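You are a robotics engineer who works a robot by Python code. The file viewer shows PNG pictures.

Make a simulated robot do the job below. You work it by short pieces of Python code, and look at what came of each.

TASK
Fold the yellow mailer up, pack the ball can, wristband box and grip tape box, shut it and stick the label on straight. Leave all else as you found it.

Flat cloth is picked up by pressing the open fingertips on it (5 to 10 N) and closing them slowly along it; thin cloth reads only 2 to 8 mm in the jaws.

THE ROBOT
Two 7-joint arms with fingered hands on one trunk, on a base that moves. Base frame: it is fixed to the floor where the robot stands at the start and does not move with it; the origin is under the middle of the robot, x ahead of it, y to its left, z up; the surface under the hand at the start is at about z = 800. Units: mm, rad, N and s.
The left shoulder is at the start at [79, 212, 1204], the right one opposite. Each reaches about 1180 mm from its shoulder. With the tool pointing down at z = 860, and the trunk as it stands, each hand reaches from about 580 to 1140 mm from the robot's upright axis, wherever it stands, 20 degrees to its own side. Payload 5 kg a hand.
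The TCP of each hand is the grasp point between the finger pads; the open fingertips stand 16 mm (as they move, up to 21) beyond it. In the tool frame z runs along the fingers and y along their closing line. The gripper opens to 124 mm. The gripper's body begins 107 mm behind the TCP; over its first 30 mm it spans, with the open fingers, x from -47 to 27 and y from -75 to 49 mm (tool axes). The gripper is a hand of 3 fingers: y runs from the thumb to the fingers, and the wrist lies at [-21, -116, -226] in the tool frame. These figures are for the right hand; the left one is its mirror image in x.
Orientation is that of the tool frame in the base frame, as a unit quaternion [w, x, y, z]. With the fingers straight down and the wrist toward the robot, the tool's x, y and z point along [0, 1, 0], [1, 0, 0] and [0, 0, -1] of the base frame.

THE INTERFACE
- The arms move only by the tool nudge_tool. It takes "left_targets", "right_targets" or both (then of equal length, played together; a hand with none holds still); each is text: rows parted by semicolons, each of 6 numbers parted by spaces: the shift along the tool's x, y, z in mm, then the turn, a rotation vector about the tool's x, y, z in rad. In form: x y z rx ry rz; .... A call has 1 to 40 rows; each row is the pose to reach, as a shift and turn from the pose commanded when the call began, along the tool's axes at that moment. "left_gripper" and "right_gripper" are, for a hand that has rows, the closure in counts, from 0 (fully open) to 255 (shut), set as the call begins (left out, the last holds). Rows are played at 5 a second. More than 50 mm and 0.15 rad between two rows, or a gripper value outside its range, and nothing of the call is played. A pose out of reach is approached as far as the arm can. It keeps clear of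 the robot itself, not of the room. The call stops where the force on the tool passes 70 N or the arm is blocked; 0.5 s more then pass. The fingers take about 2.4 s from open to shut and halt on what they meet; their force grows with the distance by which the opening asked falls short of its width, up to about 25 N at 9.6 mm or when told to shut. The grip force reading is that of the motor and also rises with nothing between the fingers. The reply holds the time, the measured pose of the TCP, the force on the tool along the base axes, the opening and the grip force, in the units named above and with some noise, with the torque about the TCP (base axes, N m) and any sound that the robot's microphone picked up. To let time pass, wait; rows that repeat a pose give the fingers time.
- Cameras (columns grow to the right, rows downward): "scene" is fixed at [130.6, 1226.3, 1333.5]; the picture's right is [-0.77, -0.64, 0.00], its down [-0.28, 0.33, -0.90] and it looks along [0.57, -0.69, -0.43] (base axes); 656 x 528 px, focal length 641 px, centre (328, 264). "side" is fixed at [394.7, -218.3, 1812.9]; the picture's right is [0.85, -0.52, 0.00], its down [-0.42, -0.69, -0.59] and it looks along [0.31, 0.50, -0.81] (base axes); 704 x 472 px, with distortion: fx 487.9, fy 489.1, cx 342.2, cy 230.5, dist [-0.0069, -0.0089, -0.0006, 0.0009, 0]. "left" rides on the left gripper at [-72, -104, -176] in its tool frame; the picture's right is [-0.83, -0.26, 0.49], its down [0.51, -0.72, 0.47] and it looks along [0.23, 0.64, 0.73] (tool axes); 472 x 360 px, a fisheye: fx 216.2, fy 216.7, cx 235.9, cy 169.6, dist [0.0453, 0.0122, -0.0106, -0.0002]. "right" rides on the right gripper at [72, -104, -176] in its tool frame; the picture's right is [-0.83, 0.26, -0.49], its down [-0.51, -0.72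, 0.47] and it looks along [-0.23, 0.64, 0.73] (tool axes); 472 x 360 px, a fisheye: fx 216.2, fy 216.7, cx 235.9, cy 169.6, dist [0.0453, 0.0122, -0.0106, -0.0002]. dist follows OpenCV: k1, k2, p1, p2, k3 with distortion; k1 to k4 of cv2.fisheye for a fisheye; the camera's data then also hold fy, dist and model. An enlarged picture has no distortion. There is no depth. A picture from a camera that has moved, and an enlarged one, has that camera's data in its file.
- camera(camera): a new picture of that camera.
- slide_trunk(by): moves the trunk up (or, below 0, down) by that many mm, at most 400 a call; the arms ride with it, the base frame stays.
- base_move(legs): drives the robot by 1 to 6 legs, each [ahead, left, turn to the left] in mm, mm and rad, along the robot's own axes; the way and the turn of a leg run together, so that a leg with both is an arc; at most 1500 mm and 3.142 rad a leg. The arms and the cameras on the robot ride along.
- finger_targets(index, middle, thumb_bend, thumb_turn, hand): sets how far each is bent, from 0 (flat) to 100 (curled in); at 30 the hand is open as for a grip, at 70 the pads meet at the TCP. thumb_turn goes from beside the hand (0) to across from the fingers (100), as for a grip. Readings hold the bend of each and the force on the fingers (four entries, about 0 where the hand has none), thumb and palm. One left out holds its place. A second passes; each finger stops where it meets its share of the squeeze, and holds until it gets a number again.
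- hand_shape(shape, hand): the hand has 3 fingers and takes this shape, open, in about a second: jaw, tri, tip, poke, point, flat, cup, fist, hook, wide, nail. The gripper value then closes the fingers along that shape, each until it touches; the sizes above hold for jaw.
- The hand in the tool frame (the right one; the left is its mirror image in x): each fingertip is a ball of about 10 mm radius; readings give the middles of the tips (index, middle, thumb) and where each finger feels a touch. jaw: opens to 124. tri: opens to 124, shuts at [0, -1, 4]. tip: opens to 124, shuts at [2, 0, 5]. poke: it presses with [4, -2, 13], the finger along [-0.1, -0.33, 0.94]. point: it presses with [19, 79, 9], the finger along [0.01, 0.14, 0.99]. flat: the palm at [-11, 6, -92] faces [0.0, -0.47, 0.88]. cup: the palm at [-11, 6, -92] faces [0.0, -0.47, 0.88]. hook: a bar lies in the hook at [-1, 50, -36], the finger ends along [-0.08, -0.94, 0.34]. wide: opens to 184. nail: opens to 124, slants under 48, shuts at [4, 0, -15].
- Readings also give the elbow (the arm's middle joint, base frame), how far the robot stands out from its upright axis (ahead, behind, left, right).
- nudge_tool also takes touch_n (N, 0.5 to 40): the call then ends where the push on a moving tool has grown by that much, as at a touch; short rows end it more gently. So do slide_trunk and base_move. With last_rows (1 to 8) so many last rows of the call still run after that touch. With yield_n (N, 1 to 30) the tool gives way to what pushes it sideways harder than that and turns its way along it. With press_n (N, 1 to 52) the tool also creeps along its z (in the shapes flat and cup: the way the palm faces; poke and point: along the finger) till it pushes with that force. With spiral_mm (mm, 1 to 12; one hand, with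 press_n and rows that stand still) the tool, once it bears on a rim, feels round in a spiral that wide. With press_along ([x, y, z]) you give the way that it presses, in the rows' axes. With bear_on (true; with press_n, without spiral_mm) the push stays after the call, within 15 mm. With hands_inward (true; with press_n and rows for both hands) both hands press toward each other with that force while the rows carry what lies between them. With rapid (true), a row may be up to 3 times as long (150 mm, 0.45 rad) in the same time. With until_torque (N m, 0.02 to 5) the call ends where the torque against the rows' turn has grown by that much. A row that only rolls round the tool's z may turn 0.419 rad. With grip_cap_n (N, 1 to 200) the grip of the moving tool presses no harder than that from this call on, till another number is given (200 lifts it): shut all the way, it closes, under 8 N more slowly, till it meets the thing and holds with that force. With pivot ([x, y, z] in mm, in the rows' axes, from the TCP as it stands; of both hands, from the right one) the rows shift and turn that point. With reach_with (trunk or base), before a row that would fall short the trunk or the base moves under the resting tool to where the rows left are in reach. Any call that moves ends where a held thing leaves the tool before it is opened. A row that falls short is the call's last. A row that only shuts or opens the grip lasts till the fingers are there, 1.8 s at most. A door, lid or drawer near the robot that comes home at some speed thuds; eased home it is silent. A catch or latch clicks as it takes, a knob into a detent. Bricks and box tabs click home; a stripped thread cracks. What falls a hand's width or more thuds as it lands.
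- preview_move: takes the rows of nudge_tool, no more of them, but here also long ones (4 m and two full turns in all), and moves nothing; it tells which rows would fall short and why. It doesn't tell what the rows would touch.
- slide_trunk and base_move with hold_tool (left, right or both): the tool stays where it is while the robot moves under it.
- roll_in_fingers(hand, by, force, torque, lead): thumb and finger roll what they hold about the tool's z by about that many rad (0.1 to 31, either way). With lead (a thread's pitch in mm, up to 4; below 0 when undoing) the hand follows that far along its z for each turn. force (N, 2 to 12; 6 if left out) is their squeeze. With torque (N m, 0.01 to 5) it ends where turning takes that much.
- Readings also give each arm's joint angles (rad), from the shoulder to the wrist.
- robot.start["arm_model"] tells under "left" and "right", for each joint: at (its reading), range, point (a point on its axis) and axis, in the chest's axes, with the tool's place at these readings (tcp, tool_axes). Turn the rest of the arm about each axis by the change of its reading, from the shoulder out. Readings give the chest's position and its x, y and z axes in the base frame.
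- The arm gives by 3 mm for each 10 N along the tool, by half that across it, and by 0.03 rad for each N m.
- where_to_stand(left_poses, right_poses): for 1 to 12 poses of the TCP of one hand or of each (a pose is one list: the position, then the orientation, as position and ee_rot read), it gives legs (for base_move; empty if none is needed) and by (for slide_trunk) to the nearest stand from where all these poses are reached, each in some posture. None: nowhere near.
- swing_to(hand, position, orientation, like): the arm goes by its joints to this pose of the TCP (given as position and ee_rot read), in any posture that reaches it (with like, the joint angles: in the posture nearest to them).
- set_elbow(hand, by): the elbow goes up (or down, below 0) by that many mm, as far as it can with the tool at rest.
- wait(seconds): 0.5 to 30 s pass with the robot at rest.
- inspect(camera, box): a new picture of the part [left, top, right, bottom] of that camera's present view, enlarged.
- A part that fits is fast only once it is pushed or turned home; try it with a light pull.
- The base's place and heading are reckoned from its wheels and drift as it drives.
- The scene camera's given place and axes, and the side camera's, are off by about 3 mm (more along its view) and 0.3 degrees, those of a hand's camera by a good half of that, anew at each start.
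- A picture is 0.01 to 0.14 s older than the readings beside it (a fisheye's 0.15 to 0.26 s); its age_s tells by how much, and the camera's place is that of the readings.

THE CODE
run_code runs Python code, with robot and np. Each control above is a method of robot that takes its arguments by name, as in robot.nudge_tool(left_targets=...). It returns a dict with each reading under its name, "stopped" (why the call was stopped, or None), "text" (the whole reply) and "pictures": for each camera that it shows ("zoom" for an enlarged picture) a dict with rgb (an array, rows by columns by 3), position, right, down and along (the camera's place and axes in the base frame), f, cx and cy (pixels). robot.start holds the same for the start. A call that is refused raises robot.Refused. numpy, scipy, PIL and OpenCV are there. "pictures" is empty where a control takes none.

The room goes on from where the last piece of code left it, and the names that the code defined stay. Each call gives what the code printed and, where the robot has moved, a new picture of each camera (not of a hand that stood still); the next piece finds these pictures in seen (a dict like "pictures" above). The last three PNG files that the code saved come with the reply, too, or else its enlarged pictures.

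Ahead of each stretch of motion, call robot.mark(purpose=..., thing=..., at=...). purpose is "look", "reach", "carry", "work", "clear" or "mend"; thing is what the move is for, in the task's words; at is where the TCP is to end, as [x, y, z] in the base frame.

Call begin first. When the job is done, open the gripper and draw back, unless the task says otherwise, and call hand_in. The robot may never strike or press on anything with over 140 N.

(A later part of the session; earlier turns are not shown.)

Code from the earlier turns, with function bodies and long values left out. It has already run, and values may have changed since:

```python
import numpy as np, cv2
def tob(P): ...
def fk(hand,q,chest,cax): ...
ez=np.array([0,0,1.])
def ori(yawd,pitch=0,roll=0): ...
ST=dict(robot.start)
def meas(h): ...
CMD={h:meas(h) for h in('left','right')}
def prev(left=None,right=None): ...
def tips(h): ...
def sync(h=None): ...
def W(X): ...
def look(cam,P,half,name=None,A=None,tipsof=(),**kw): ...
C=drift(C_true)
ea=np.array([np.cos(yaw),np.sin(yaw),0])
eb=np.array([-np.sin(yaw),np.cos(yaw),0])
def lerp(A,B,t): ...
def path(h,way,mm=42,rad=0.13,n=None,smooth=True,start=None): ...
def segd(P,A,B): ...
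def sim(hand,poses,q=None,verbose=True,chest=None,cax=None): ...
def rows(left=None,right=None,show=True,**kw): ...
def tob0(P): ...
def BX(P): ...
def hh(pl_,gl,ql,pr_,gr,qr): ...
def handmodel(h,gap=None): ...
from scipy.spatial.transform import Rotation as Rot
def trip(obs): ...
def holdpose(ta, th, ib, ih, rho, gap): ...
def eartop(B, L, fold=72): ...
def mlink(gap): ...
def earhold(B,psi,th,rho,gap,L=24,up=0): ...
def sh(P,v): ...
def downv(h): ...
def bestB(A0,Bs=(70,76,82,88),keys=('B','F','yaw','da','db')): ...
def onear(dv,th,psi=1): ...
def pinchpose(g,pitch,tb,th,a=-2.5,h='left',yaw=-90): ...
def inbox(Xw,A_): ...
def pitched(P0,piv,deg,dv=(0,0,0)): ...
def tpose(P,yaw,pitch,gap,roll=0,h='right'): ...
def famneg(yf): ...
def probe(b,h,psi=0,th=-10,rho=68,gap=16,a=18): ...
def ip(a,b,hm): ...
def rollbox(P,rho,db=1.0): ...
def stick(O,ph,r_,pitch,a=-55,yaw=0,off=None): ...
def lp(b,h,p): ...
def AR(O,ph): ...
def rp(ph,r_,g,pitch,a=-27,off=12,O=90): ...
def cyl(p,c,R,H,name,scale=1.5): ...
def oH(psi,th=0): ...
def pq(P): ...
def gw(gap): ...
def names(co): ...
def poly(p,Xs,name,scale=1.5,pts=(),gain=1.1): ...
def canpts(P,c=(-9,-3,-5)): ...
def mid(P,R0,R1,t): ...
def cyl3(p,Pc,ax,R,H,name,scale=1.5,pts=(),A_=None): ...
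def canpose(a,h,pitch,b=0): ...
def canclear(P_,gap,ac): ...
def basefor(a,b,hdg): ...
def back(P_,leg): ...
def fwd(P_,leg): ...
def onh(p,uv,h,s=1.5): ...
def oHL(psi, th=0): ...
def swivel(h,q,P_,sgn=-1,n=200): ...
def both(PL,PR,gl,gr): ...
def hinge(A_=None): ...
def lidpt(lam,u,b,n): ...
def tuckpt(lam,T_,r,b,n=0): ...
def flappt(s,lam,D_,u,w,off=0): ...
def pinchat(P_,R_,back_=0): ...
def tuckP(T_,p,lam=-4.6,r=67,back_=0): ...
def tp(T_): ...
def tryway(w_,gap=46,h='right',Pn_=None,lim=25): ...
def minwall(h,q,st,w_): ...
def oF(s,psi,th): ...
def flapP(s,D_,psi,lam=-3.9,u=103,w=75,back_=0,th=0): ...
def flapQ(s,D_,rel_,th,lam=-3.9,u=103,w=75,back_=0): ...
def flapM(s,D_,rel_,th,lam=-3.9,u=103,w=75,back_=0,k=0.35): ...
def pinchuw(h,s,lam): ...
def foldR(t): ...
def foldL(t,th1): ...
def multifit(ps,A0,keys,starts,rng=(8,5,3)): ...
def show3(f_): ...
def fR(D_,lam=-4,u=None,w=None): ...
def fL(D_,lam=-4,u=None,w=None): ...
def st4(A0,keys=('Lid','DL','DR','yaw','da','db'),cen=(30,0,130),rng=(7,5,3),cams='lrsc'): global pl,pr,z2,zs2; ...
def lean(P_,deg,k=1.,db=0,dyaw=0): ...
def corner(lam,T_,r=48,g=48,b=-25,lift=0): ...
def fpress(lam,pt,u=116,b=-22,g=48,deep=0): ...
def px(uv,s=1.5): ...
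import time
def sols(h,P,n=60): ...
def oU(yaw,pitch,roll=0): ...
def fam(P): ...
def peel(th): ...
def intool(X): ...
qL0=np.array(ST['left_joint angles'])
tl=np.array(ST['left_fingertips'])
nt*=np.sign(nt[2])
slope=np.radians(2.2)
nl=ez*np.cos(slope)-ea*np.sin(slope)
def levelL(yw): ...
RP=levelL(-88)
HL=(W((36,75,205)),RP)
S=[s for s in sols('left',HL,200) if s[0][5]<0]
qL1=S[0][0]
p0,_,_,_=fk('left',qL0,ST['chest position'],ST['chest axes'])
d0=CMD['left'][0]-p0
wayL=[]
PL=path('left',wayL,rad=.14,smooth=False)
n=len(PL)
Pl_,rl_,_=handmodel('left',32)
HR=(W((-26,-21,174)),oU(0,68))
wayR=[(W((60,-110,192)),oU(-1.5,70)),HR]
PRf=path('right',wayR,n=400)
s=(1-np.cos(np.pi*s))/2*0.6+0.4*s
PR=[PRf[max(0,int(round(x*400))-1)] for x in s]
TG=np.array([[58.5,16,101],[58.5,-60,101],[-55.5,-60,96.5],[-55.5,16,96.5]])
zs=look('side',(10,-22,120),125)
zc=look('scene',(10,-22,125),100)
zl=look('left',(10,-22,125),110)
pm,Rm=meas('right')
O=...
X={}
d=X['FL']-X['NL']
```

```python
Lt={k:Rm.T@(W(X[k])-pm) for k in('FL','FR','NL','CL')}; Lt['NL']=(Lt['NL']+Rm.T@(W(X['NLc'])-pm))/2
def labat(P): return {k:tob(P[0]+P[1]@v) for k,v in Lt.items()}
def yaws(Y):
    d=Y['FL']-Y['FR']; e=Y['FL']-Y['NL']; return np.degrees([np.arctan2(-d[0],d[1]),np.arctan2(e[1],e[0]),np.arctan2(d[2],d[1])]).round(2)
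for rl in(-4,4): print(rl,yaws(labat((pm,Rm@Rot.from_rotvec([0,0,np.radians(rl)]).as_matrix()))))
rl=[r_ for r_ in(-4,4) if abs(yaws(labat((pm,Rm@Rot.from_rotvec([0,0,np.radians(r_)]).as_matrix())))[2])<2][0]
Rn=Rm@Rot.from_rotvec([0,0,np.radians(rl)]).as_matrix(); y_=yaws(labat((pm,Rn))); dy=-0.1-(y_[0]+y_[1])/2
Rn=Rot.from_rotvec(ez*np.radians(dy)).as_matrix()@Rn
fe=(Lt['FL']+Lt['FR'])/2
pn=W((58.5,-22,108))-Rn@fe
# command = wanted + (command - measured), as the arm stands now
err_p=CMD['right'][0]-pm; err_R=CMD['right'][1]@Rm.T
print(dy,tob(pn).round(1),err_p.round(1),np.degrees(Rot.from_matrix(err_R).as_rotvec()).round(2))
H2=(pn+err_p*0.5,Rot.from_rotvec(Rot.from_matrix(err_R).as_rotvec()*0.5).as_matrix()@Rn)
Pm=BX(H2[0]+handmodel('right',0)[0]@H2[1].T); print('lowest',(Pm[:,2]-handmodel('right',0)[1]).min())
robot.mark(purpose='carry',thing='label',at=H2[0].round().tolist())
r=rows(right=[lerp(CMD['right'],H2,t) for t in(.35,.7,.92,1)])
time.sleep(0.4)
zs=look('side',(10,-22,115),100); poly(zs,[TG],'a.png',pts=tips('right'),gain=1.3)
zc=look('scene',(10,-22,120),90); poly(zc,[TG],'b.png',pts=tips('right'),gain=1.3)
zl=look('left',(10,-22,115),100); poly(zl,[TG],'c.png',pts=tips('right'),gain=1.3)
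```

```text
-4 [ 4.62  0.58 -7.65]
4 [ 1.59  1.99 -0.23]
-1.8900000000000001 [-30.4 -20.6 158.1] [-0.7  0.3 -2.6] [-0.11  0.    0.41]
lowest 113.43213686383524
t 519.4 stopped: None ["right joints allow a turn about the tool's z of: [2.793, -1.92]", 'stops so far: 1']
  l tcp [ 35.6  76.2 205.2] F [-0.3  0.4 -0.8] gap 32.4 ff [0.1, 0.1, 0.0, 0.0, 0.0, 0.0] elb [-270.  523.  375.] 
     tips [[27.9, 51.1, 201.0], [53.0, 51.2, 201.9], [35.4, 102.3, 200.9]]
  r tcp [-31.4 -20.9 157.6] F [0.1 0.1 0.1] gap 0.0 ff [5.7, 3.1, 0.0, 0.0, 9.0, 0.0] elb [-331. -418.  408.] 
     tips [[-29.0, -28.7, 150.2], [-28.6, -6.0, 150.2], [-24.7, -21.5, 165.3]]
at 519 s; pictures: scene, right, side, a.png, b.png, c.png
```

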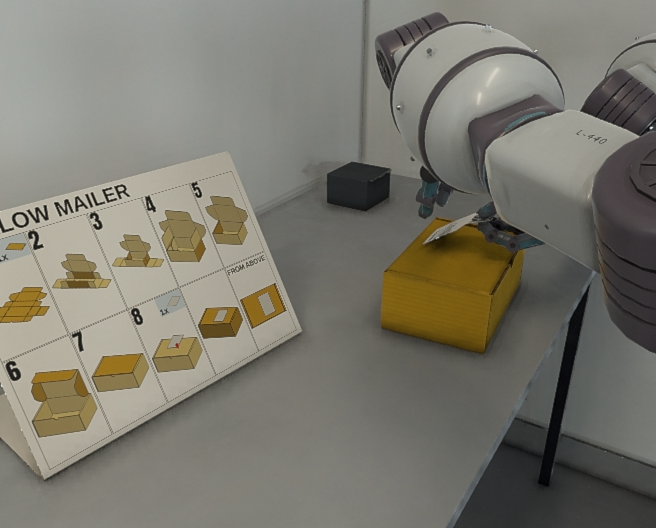

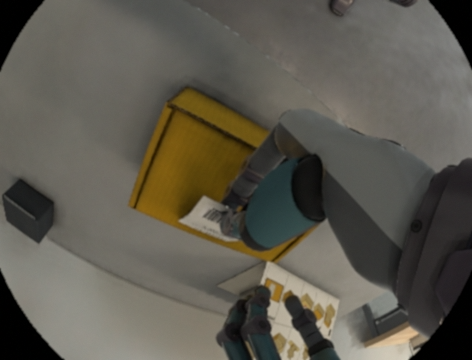

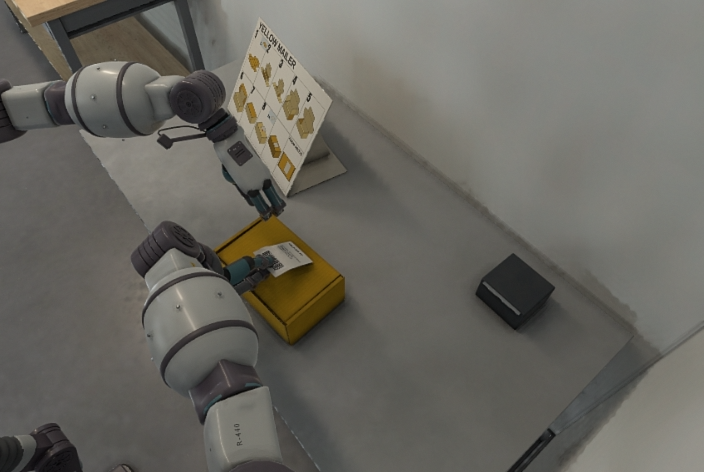

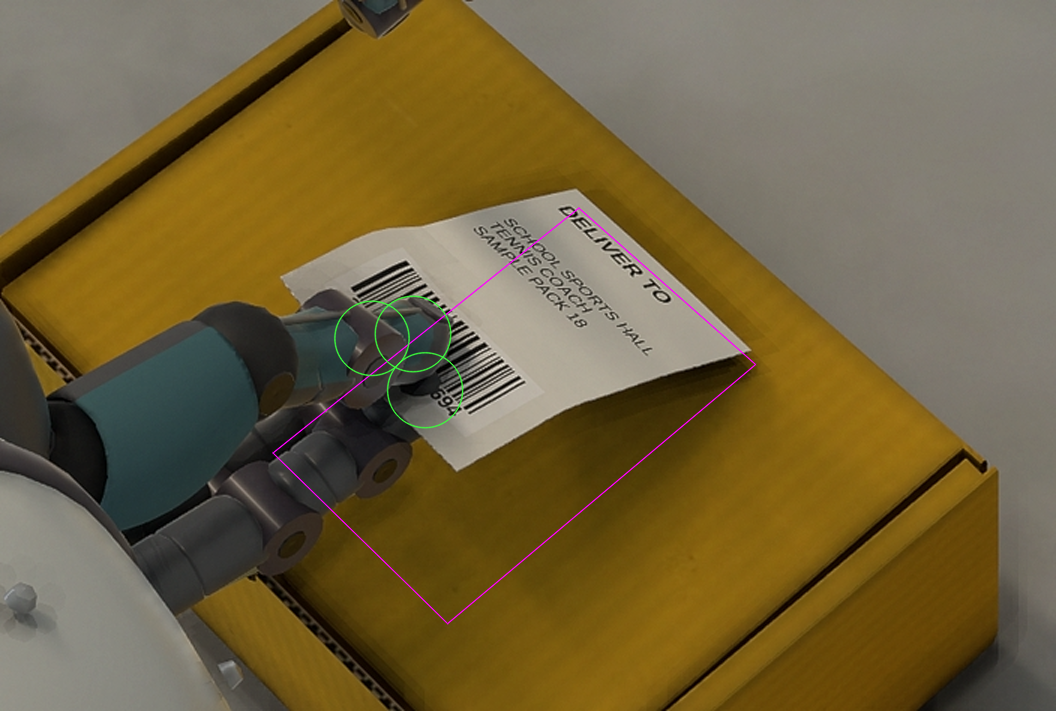

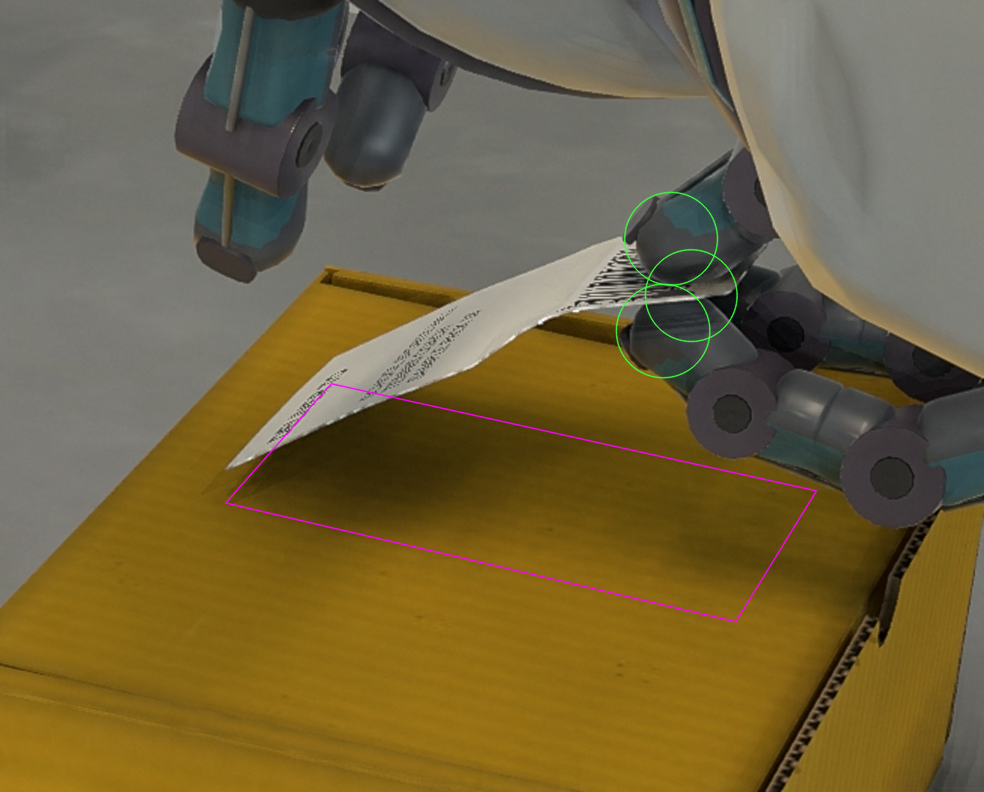

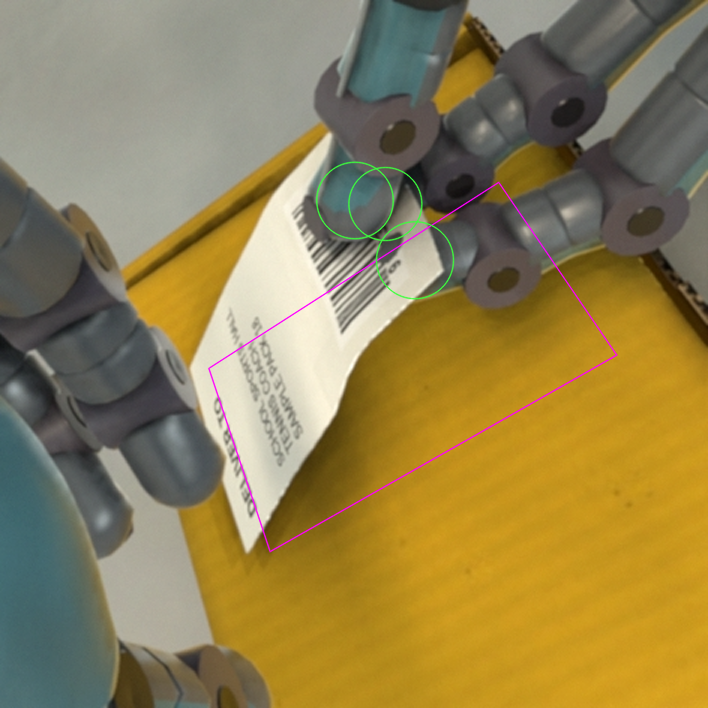

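```python
pm,Rm=meas('right')
O={'FL':[(zs,(577,189)),(zc,(226,469))],'FL3':[(zs,(577,189)),(zl,(247,553))],'FR':[(zs,(750,350)),(zc,(336,357))],'NL':[(zs,(280,276)),(zl,(445,273))],'NLc':[(zs,(280,276)),(zc,(732,292))]}
X={}
for k,o in O.items():
    X[k]=tob(trip([(p,px(u)) for p,u in o])); print(k,X[k].round(1),(Rm.T@(W(X[k])-pm)).round(1))
print(yaws(X), 'NR',onh(zs,(457,471),X['NL'][2]).round(1),onh(zs,(457,471),X['NLc'][2]).round(1))
# lid height by the two cameras: rear right corner of the lid
print(tob(trip([(zs,px((998,472))),(zc,px((327,267)))])).round(1))
for pt_ in (68,62,56,50,45,40):
    R_=Rot.from_rotvec(eb*np.radians(68-pt_)).as_matrix()@Rm; Ph,rh,Nh=handmodel('right',0); Pm=np.array([tob(C+R_@p) for p in Ph]); k=(Pm[:,2]-rh).argmin()
    print(pt_,(Pm[k,2]-rh[k]).round(1),Pm[k].round(),Nh[k], tob(C+R_[:,2]).round(2))
```

```text
FL [ 59.   16.3 109.2] [-39.6  14.2 100.6]
FL3 [ 61.1  17.3 108.2] [-40.7  14.5 102.9]
FR [ 57.7 -59.2 108.2] [ 35.7   9.1 102.4]
NL [-37.   17.  166.3] [-38.   -2.6  -9.7]
NLc [-43.   13.7 170.2] [-34.6  -4.2 -16.7]
[-1.02 -0.45  0.83] NR [-43.9 -62.8 166.3] [-45.1 -64.9 170.2]
[  82.7 -133.2  100.1]
68 -43.2 [-49.  19. -30.] middle [ 0.93 -0.03 -0.38]
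62 -37.9 [-52.  19. -25.] middle [ 0.88 -0.03 -0.47]
56 -32.3 [-55.  19. -19.] middle [ 0.83 -0.03 -0.56]
50 -27.4 [-21.  18. -15.] middle [ 0.76 -0.03 -0.64]
45 -25.5 [-23.  18. -13.] middle [ 0.7  -0.03 -0.71]
40 -23.5 [-24.  18. -11.] middle [ 0.64 -0.03 -0.77]
at 519 s; pictures: none, as the robot has not moved
```

```python
Rc=CMD['right'][1]; pc_=CMD['right'][0]
def Rlay(pt_,dy=0.5): return Rot.from_rotvec(ez*np.radians(dy)).as_matrix()@Rot.from_rotvec(eb*np.radians(68-pt_)).as_matrix()@Rc
b0=tob(pc_); e_=b0-tob(pm); print(b0.round(1),e_.round(1))
bb=b0[1]-1.2
way=[(W((b0[0],bb,b0[2]-4)),Rlay(68)),(W((b0[0],bb,b0[2]-8)),Rlay(68)),(W((b0[0]-1.5,bb,b0[2]-12.5)),Rlay(65)),(W((b0[0]-3,bb,b0[2]-17)),Rlay(60)),(W((b0[0]-4,bb,b0[2]-21)),Rlay(55)),(W((b0[0]-4.5,bb,b0[2]-24)),Rlay(51))]
print(prev(right=way)['text'][:60], hh(CMD['left'],32,np.array(ST['left_joint angles']),way[-1],0,None))
robot.mark(purpose='carry',thing='label',at=way[-1][0].round().tolist())
r=rows(right=way)
time.sleep(0.4)
zs=look('side',(10,-22,110),100); poly(zs,[TG],'a.png',pts=tips('right'),gain=1.3)
zc=look('scene',(10,-22,115),90); poly(zc,[TG],'b.png',pts=tips('right'),gain=1.3)
zl=look('left',(10,-22,110),100); poly(zl,[TG],'c.png',pts=tips('right'),gain=1.3)
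```

```text
[-30.8 -20.4 156.8] [ 0.6  0.6 -0.8]
every row is in reach
right fingertips at the last pose, as  (74, 'index', 'thumb')
t 521.0 stopped: None ["right joints allow a turn about the tool's z of: [2.967, -2.269]", 'stops so far: 1']
  l tcp [ 35.5  76.  205.1] F [-0.2  0.3 -0.4] gap 32.4 ff [0.0, 0.0, 0.1, 0.0, 0.1, 0.0] elb [-270.  523.  375.] 
     tips [[27.8, 50.9, 200.8], [53.0, 51.0, 201.7], [35.3, 102.1, 201.0]]
  r tcp [-35.2 -21.9 133.7] F [-1.  -0.2  0.5] gap 0.0 ff [5.6, 3.1, 0.1, 0.1, 9.1, 0.0] elb [-314. -407.  414.] 
     tips [[-35.0, -29.7, 126.0], [-34.8, -6.9, 125.8], [-26.6, -22.4, 139.1]]
at 521 s; pictures: scene, right, side, a.png, b.png, c.png
```

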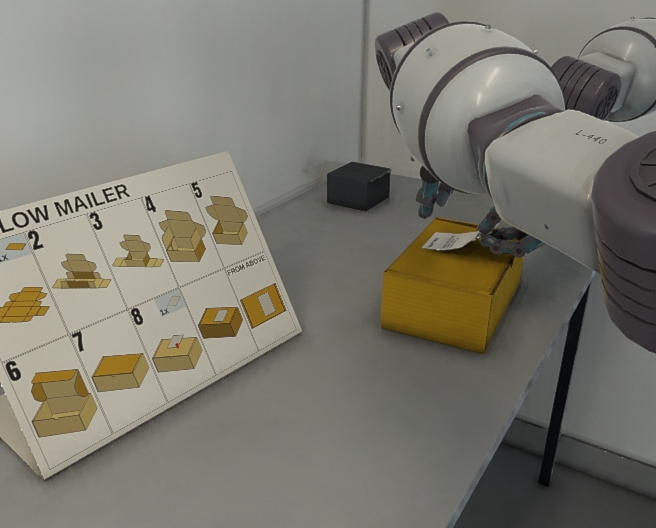

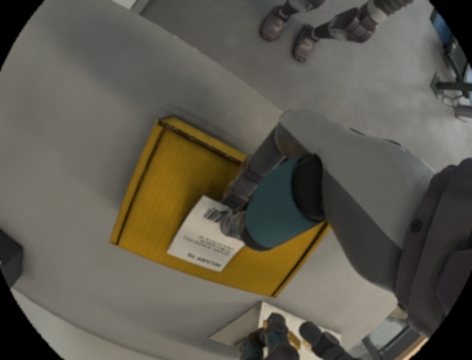

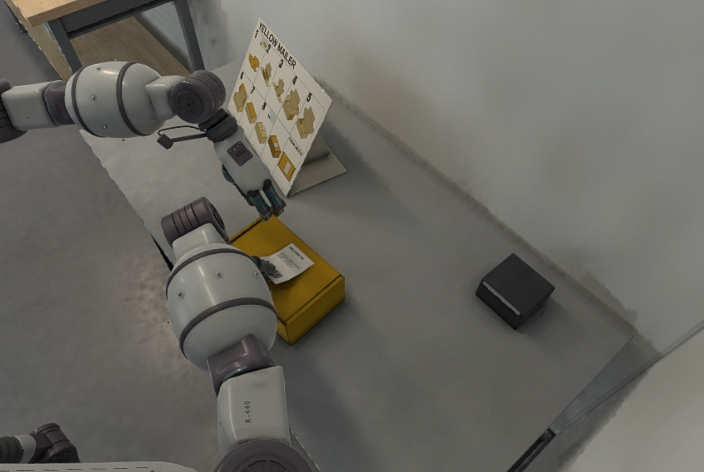

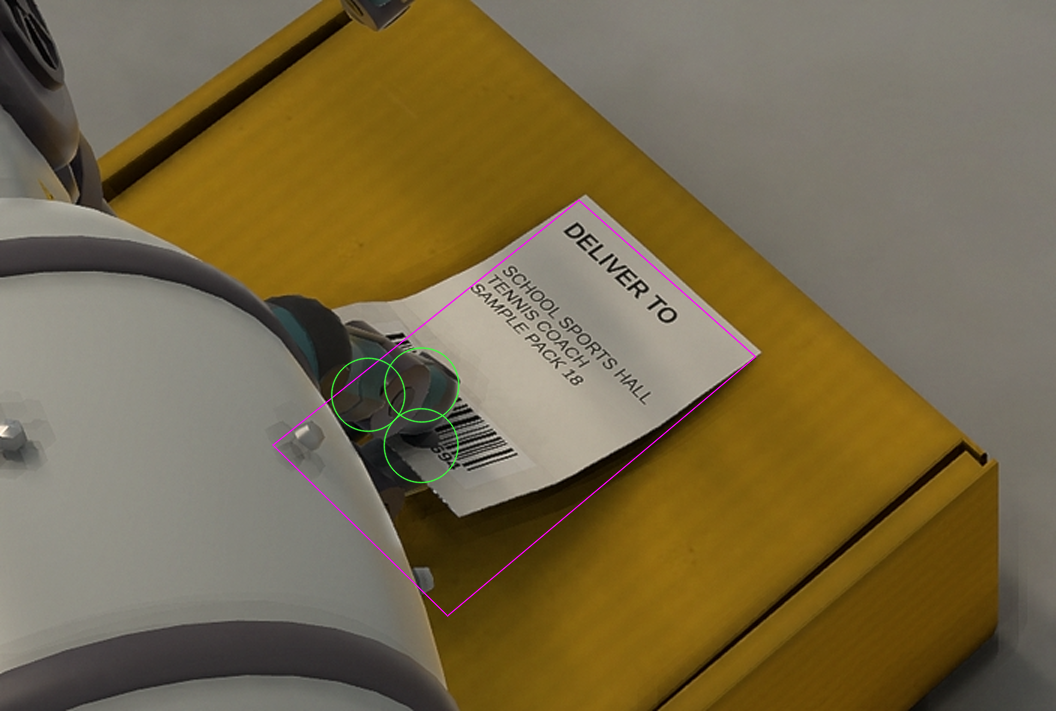

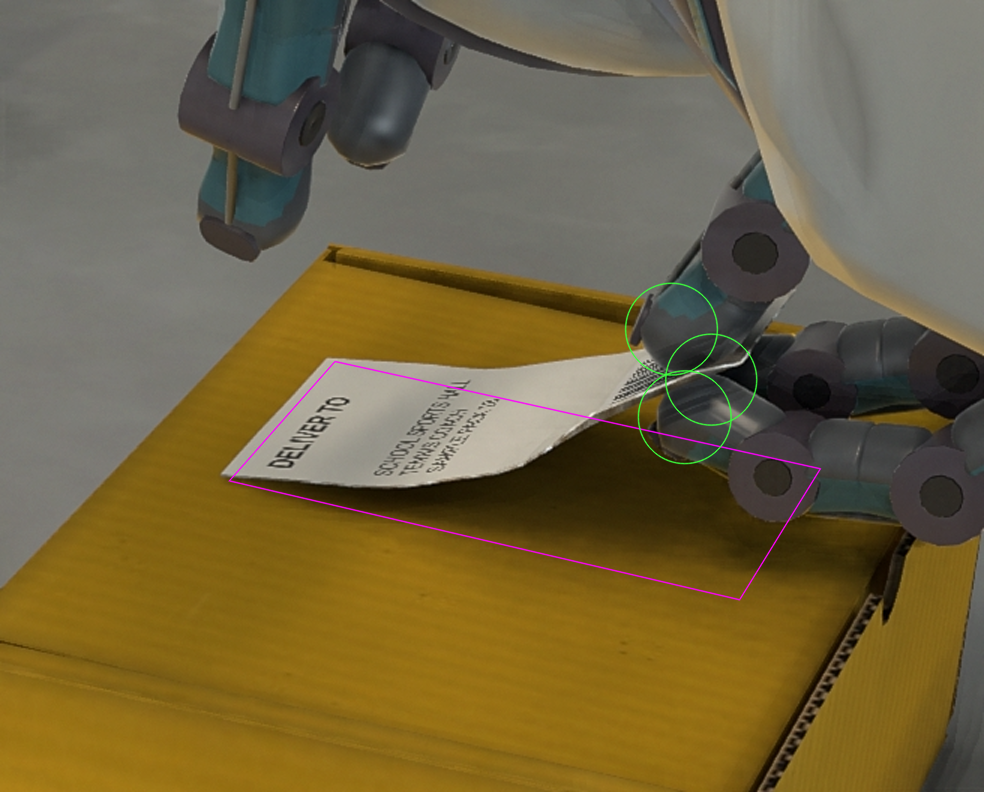

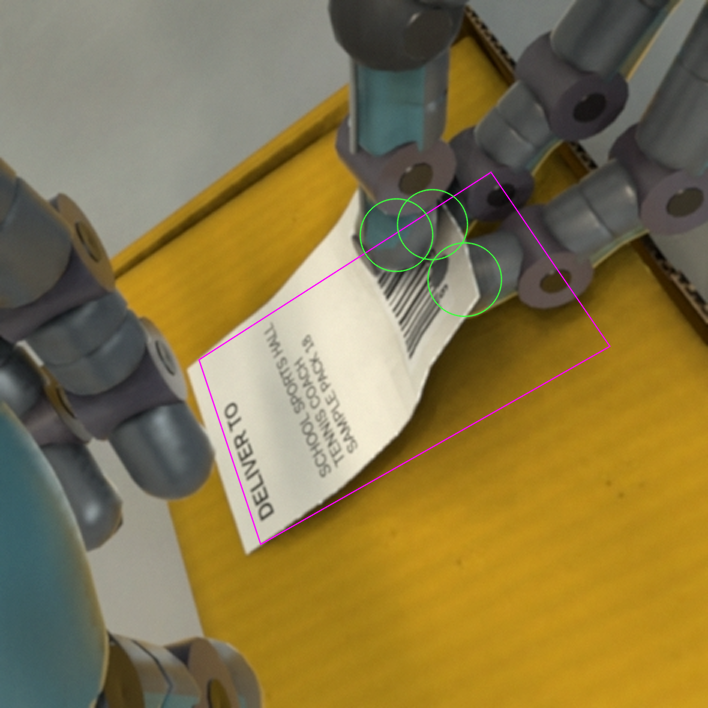

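```python
PA=(W((37,-21,128)),RP)
PL=path('left',[(W((37,-10,150)),RP),PA],mm=30)
print(both(PL,[CMD['right']]*len(PL),32,0), hh((W((37,-21,112)),RP),32,None,CMD['right'],24,np.array(ST['right_joint angles'])))
print(prev(left=PL)['text'][:30])
robot.mark(purpose='work',thing='label',at=W((37,-21,114)).round().tolist())
r=rows(left=PL)
r=rows(left=[(W((37,-21,h)),RP) for h in(124,120,117,114,112,110,108,106)],touch_n=4)
print(ST['left_force'],ST['left_finger forces'],ST['right_force'])
time.sleep(0.3)
zs=look('side',(10,-22,110),100); poly(zs,[TG],'a.png',pts=tips('left'),gain=1.3)
zr=look('right',(10,-22,105),90); poly(zr,[TG],'b.png',pts=tips('left'),gain=1.3)
zl=look('left',(10,-22,110),90); poly(zl,[TG],'c.png',pts=tips('left'),gain=1.3)
```

```text
[55, 40, 33, 34, 37] (29, 'index', 'thumb')
every row is in reach
left fin
t 522.5 stopped: None ["left joints allow a turn about the tool's z of: [2.269, -0.524]", 'stops so far: 1']
  l tcp [ 35.3 -21.  129.3] F [0.1 0.2 0.7] gap 32.4 ff [0.1, 0.0, 0.0, 0.1, 0.1, 0.0] elb [-256.  440.  343.] 
     tips [[27.6, -46.2, 125.0], [52.7, -46.0, 125.9], [35.0, 5.0, 125.2]]
  r tcp [-34.8 -21.7 134.2] F [-0.2  0.8  0.3] gap 0.0 ff [5.6, 3.1, 0.0, 0.0, 9.0, 0.0] elb [-315. -405.  416.] 
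     tips [[-34.5, -29.5, 126.5], [-34.4, -6.7, 126.3], [-26.2, -22.2, 139.6]]
t 524.2 stopped: stopped in row 6 (left hand): the force on the tool changed by as much as was asked; the commanded pose now lies on the row's line, as far along as the tool got ["left joints allow a turn about the tool's z of: [2.094, -0.698]", 'stops so far: 1', "stopped in row 6 (left hand): the force on the tool changed by as much as was asked; the commanded pose now lies on the row's line, as far along as the tool got"]
  l tcp [ 35.3 -22.3 117.5] F [0.  0.5 0.2] gap 30.3 ff [0.0, 0.1, 0.1, 0.1, 0.2, 0.1] elb [-257.  442.  338.] 
     tips [[27.6, -47.5, 113.2], [52.7, -47.4, 114.1], [35.1, 3.5, 111.6]]
  r tcp [-35.3 -21.7 134.1] F [-0.6  0.5  0.1] gap 0.0 ff [5.7, 3.0, 0.1, 0.1, 9.0, 0.0] elb [-315. -405.  416.] 
     tips [[-35.0, -29.5, 126.4], [-34.9, -6.7, 126.2], [-26.7, -22.1, 139.5]]
[-0.1, 0.5, 0.2] [0.0, 0.1, 0.1, 0.1, 0.2, 0.1] [-0.7, 0.3, 0.1]
at 524 s; pictures: scene, left, side, a.png, b.png, c.png
```

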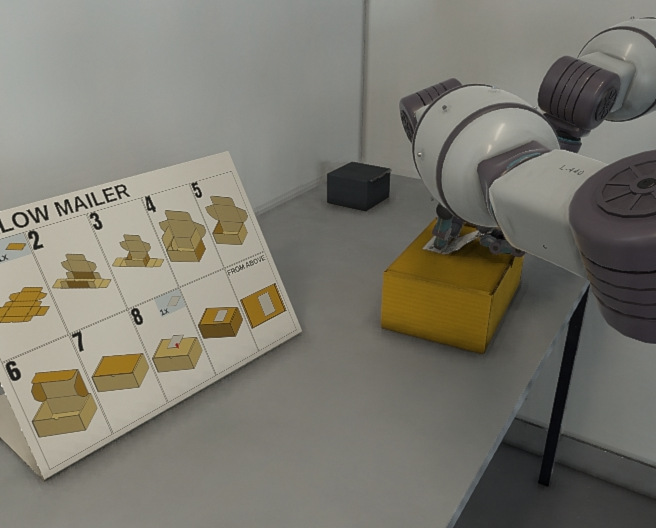

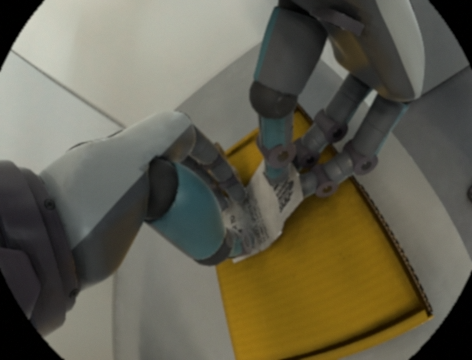

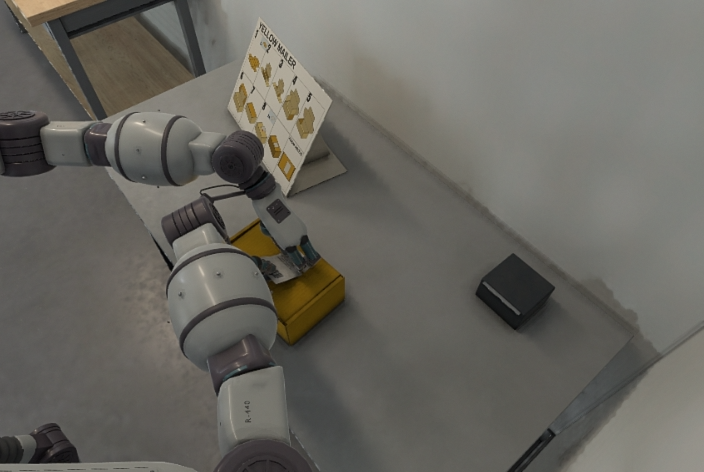

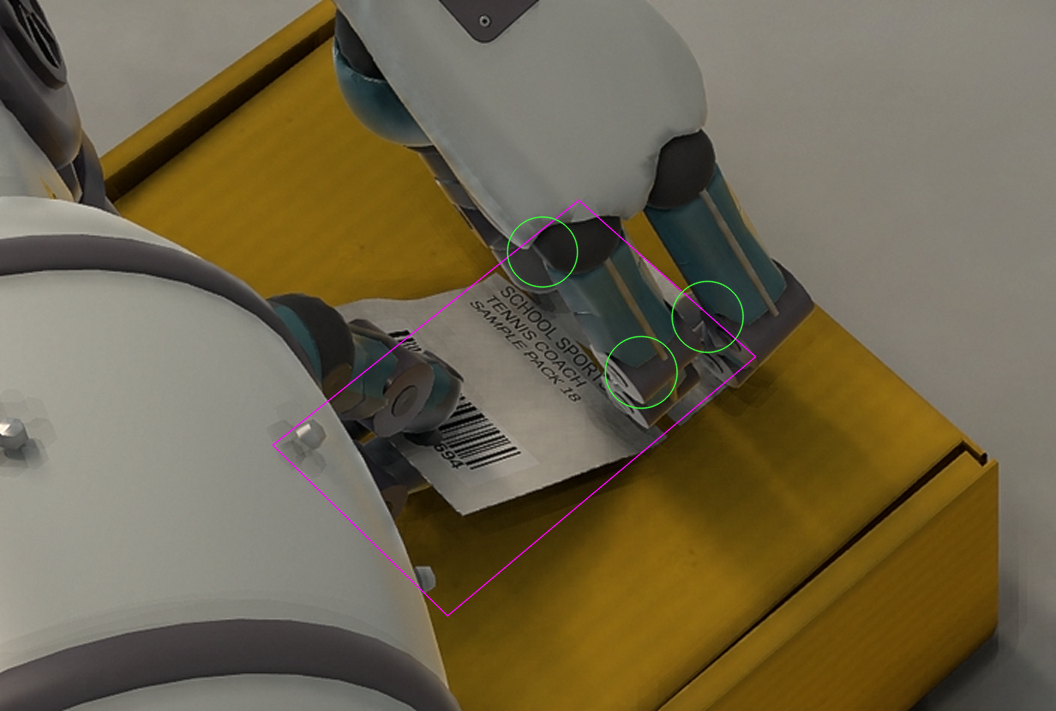

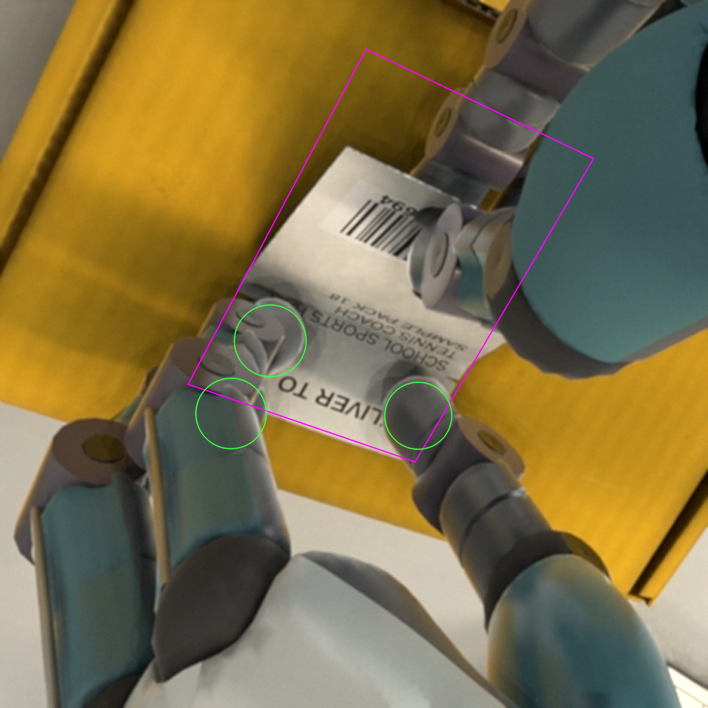

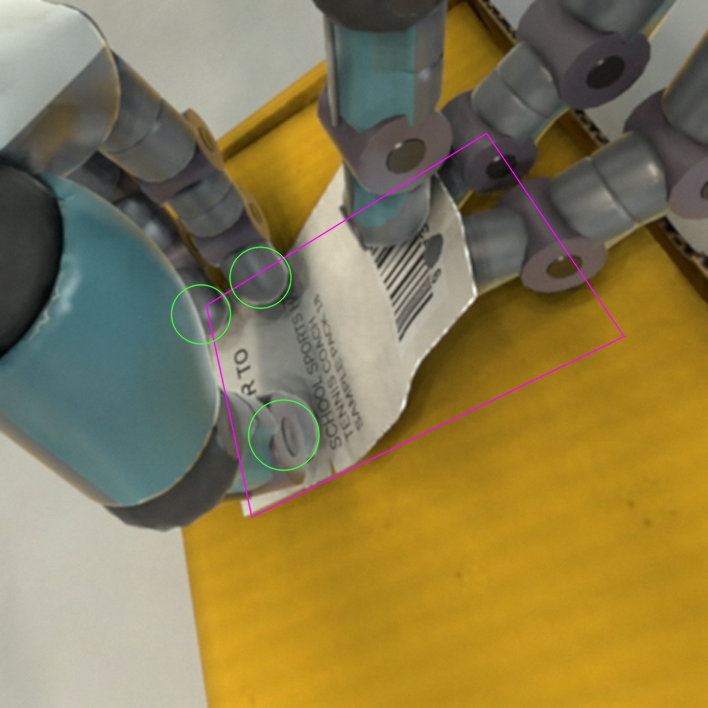

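```python
sync('left')
r=rows(left=[CMD['left']]*4,press_n=5,bear_on=True)
print(ST['left_force'],ST.get('left_mean force'),ST['left_finger forces'],ST['right_force'])
time.sleep(0.3)
zr=look('right',(10,-22,105),90); poly(zr,[TG],'b.png',pts=tips('left'),gain=1.3)
zl=look('left',(10,-22,110),90); poly(zl,[TG],'c.png',pts=tips('left'),gain=1.3)
# where the right fingers go as they open
for g in (0,10,20):
    Ph,rh,Nh=handmodel('right',g); Pm=BX(CMD['right'][0]+Ph@CMD['right'][1].T); k=(Pm[:,2]-rh).argmin(); print(g,(Pm[k,2]-rh[k]).round(1),Pm[k].round(),Nh[k])
```

```text
t 525.1 stopped: None ["left joints allow a turn about the tool's z of: [2.094, -0.698]", 'stops so far: 1']
  l tcp [ 36.4 -21.8 116.2] F [-0.4 -0.3  4. ] gap 33.7 ff [0.1, 0.1, 0.1, 0.1, 4.1, 0.0] elb [-259.  439.  336.] 
     tips [[28.7, -46.9, 111.8], [53.9, -46.8, 112.8], [36.5, 4.9, 111.8]]
  r tcp [-35.6 -21.5 133.8] F [ 0.2 -0.5 -0.4] gap 0.0 ff [5.7, 3.0, 0.1, 0.1, 9.0, 0.0] elb [-315. -405.  416.] 
     tips [[-35.4, -29.3, 126.1], [-35.3, -6.5, 125.9], [-27.0, -21.9, 139.2]]
[-0.3, -0.4, 4.0] [-0.07, 0.25, 3.6] [0.1, 0.1, 0.1, 0.1, 4.1, 0.0] [0.3, -0.4, -0.4]
0 104.9 [-57.  -4. 117.] middle
10 101.8 [-60.  -4. 114.] middle
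20 98.8 [-63.  -4. 111.] middle
at 525 s; pictures: scene, left, side, b.png, c.png
```

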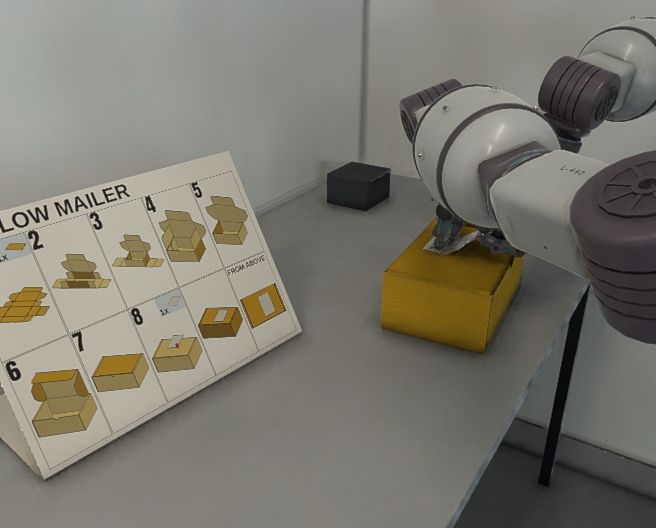

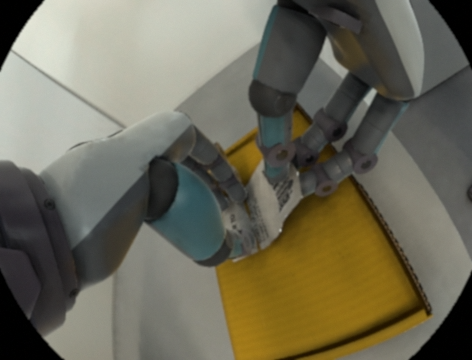

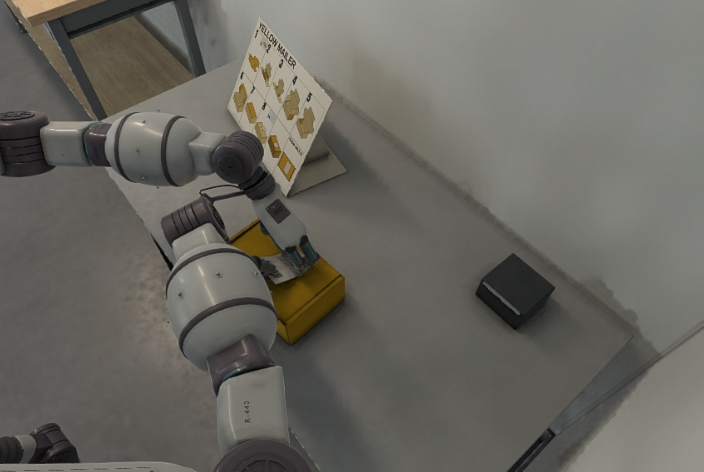

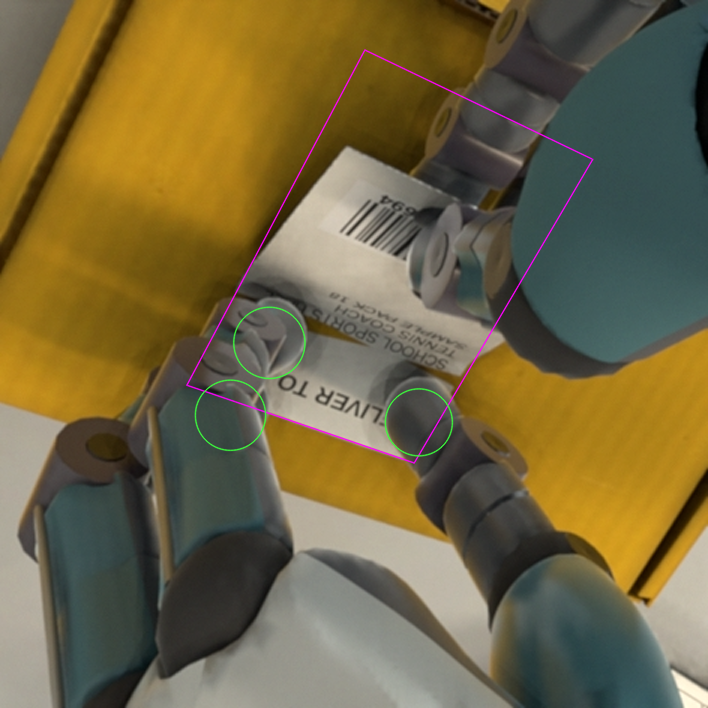

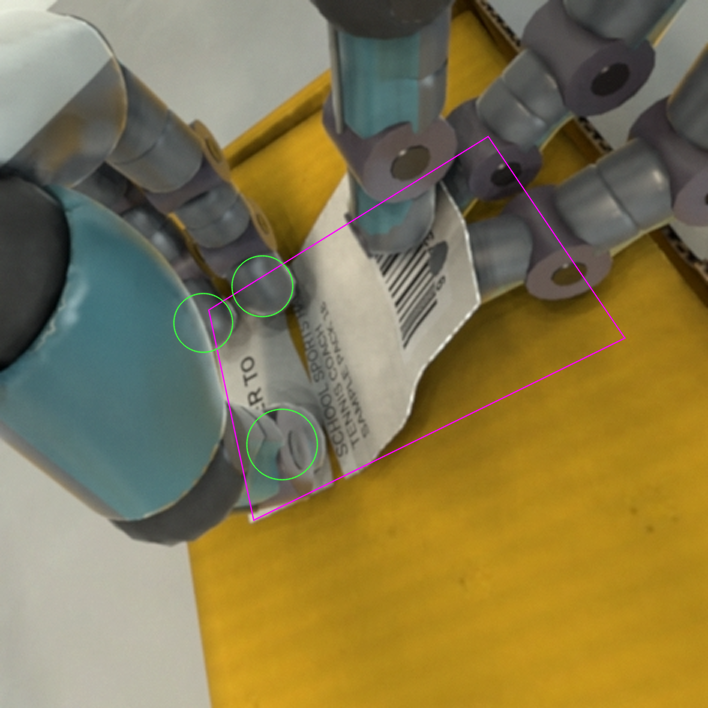

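```python
R0_=CMD['right'][1]; b0=tob(CMD['right'][0])
pre_=[(W(b0+[0,0,1]),R0_),(W(b0+[0,0,2.5]),R0_),(W(b0+[-2,0,4]),R0_)]
out=[(W(b0+[-10,0,7]),R0_),(W(b0+[-22,0,10]),R0_),(W(b0+[-38,0,12]),R0_)]
RE=(W((-150,-110,175)),oU(-12,62))
PR=pre_+out+path('right',[(W(b0+[-70,-8,18]),R0_),RE],start=out[-1],mm=28)
q,w=sim('right',PR); print(prev(right=PR)['text'][:40])
lo=[]
for P in PR[2:]:
    Ph,rh,Nh=handmodel('right',16); Pm=BX(P[0]+Ph@P[1].T); lo.append(int((np.linalg.norm(np.maximum(np.abs(Pm-[-81,0,50])-[3,130,50.5],0),axis=1)-rh).min()))
print('front wall',lo)
for a_ in (0,-30,-45): print(hh((W((a_,-22,112)),RP),32,None,RE,16,q))
if w['wall']>70 and min(lo)>2:
    robot.mark(purpose='clear',thing='label',at=RE[0].round().tolist())
    r=rows(right=PR,right_gripper=gw(16))
    time.sleep(0.3)
    zs=look('side',(10,-22,110),100); poly(zs,[TG],'a.png',gain=1.3)
    zr=look('right',(0,-22,105),90); poly(zr,[TG],'b.png',gain=1.3)
    zl=look('left',(0,-22,105),90); poly(zl,[TG],'c.png',gain=1.3)
```

```text
right q [ 1.41  1.02 -1.56  2.37  0.73 -1.51 -1.51] err 0.2 elbow [-396. -486.  433.] wrist [-287.  -59.  383.] {'tab': 271, 'wall': 78, 'board': 414}
every row is in reach
right fingertips a
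front wall [5, 7, 9, 15, 28, 42, 54, 66, 78]
(107, 'palmA', 'thumb')
(81, 'index', 'thumb')
(69, 'index', 'thumb')
t 530.1 stopped: None ["right joints allow a turn about the tool's z of: [6.283, -1.571]", 'stops so far: 1']
  l tcp [ 36.  -21.4 117. ] F [-0.4  1.2  6.6] gap 32.2 ff [0.0, 0.0, 0.0, 0.1, 5.5, 0.0] elb [-259.  439.  336.] 
     tips [[28.4, -46.5, 112.6], [53.5, -46.4, 113.5], [35.2, 4.6, 113.1]]
  r tcp [-149.3 -111.6  177.3] F [0.4 0.1 0.2] gap 16.8 ff [0.0, 0.0, 0.1, 0.0, 0.1, 0.1] elb [-399. -489.  429.] 
     tips [[-155.2, -118.5, 160.4], [-149.3, -95.3, 159.7], [-138.5, -113.5, 192.5]]
at 530 s; pictures: scene, right, side, a.png, b.png, c.png
```

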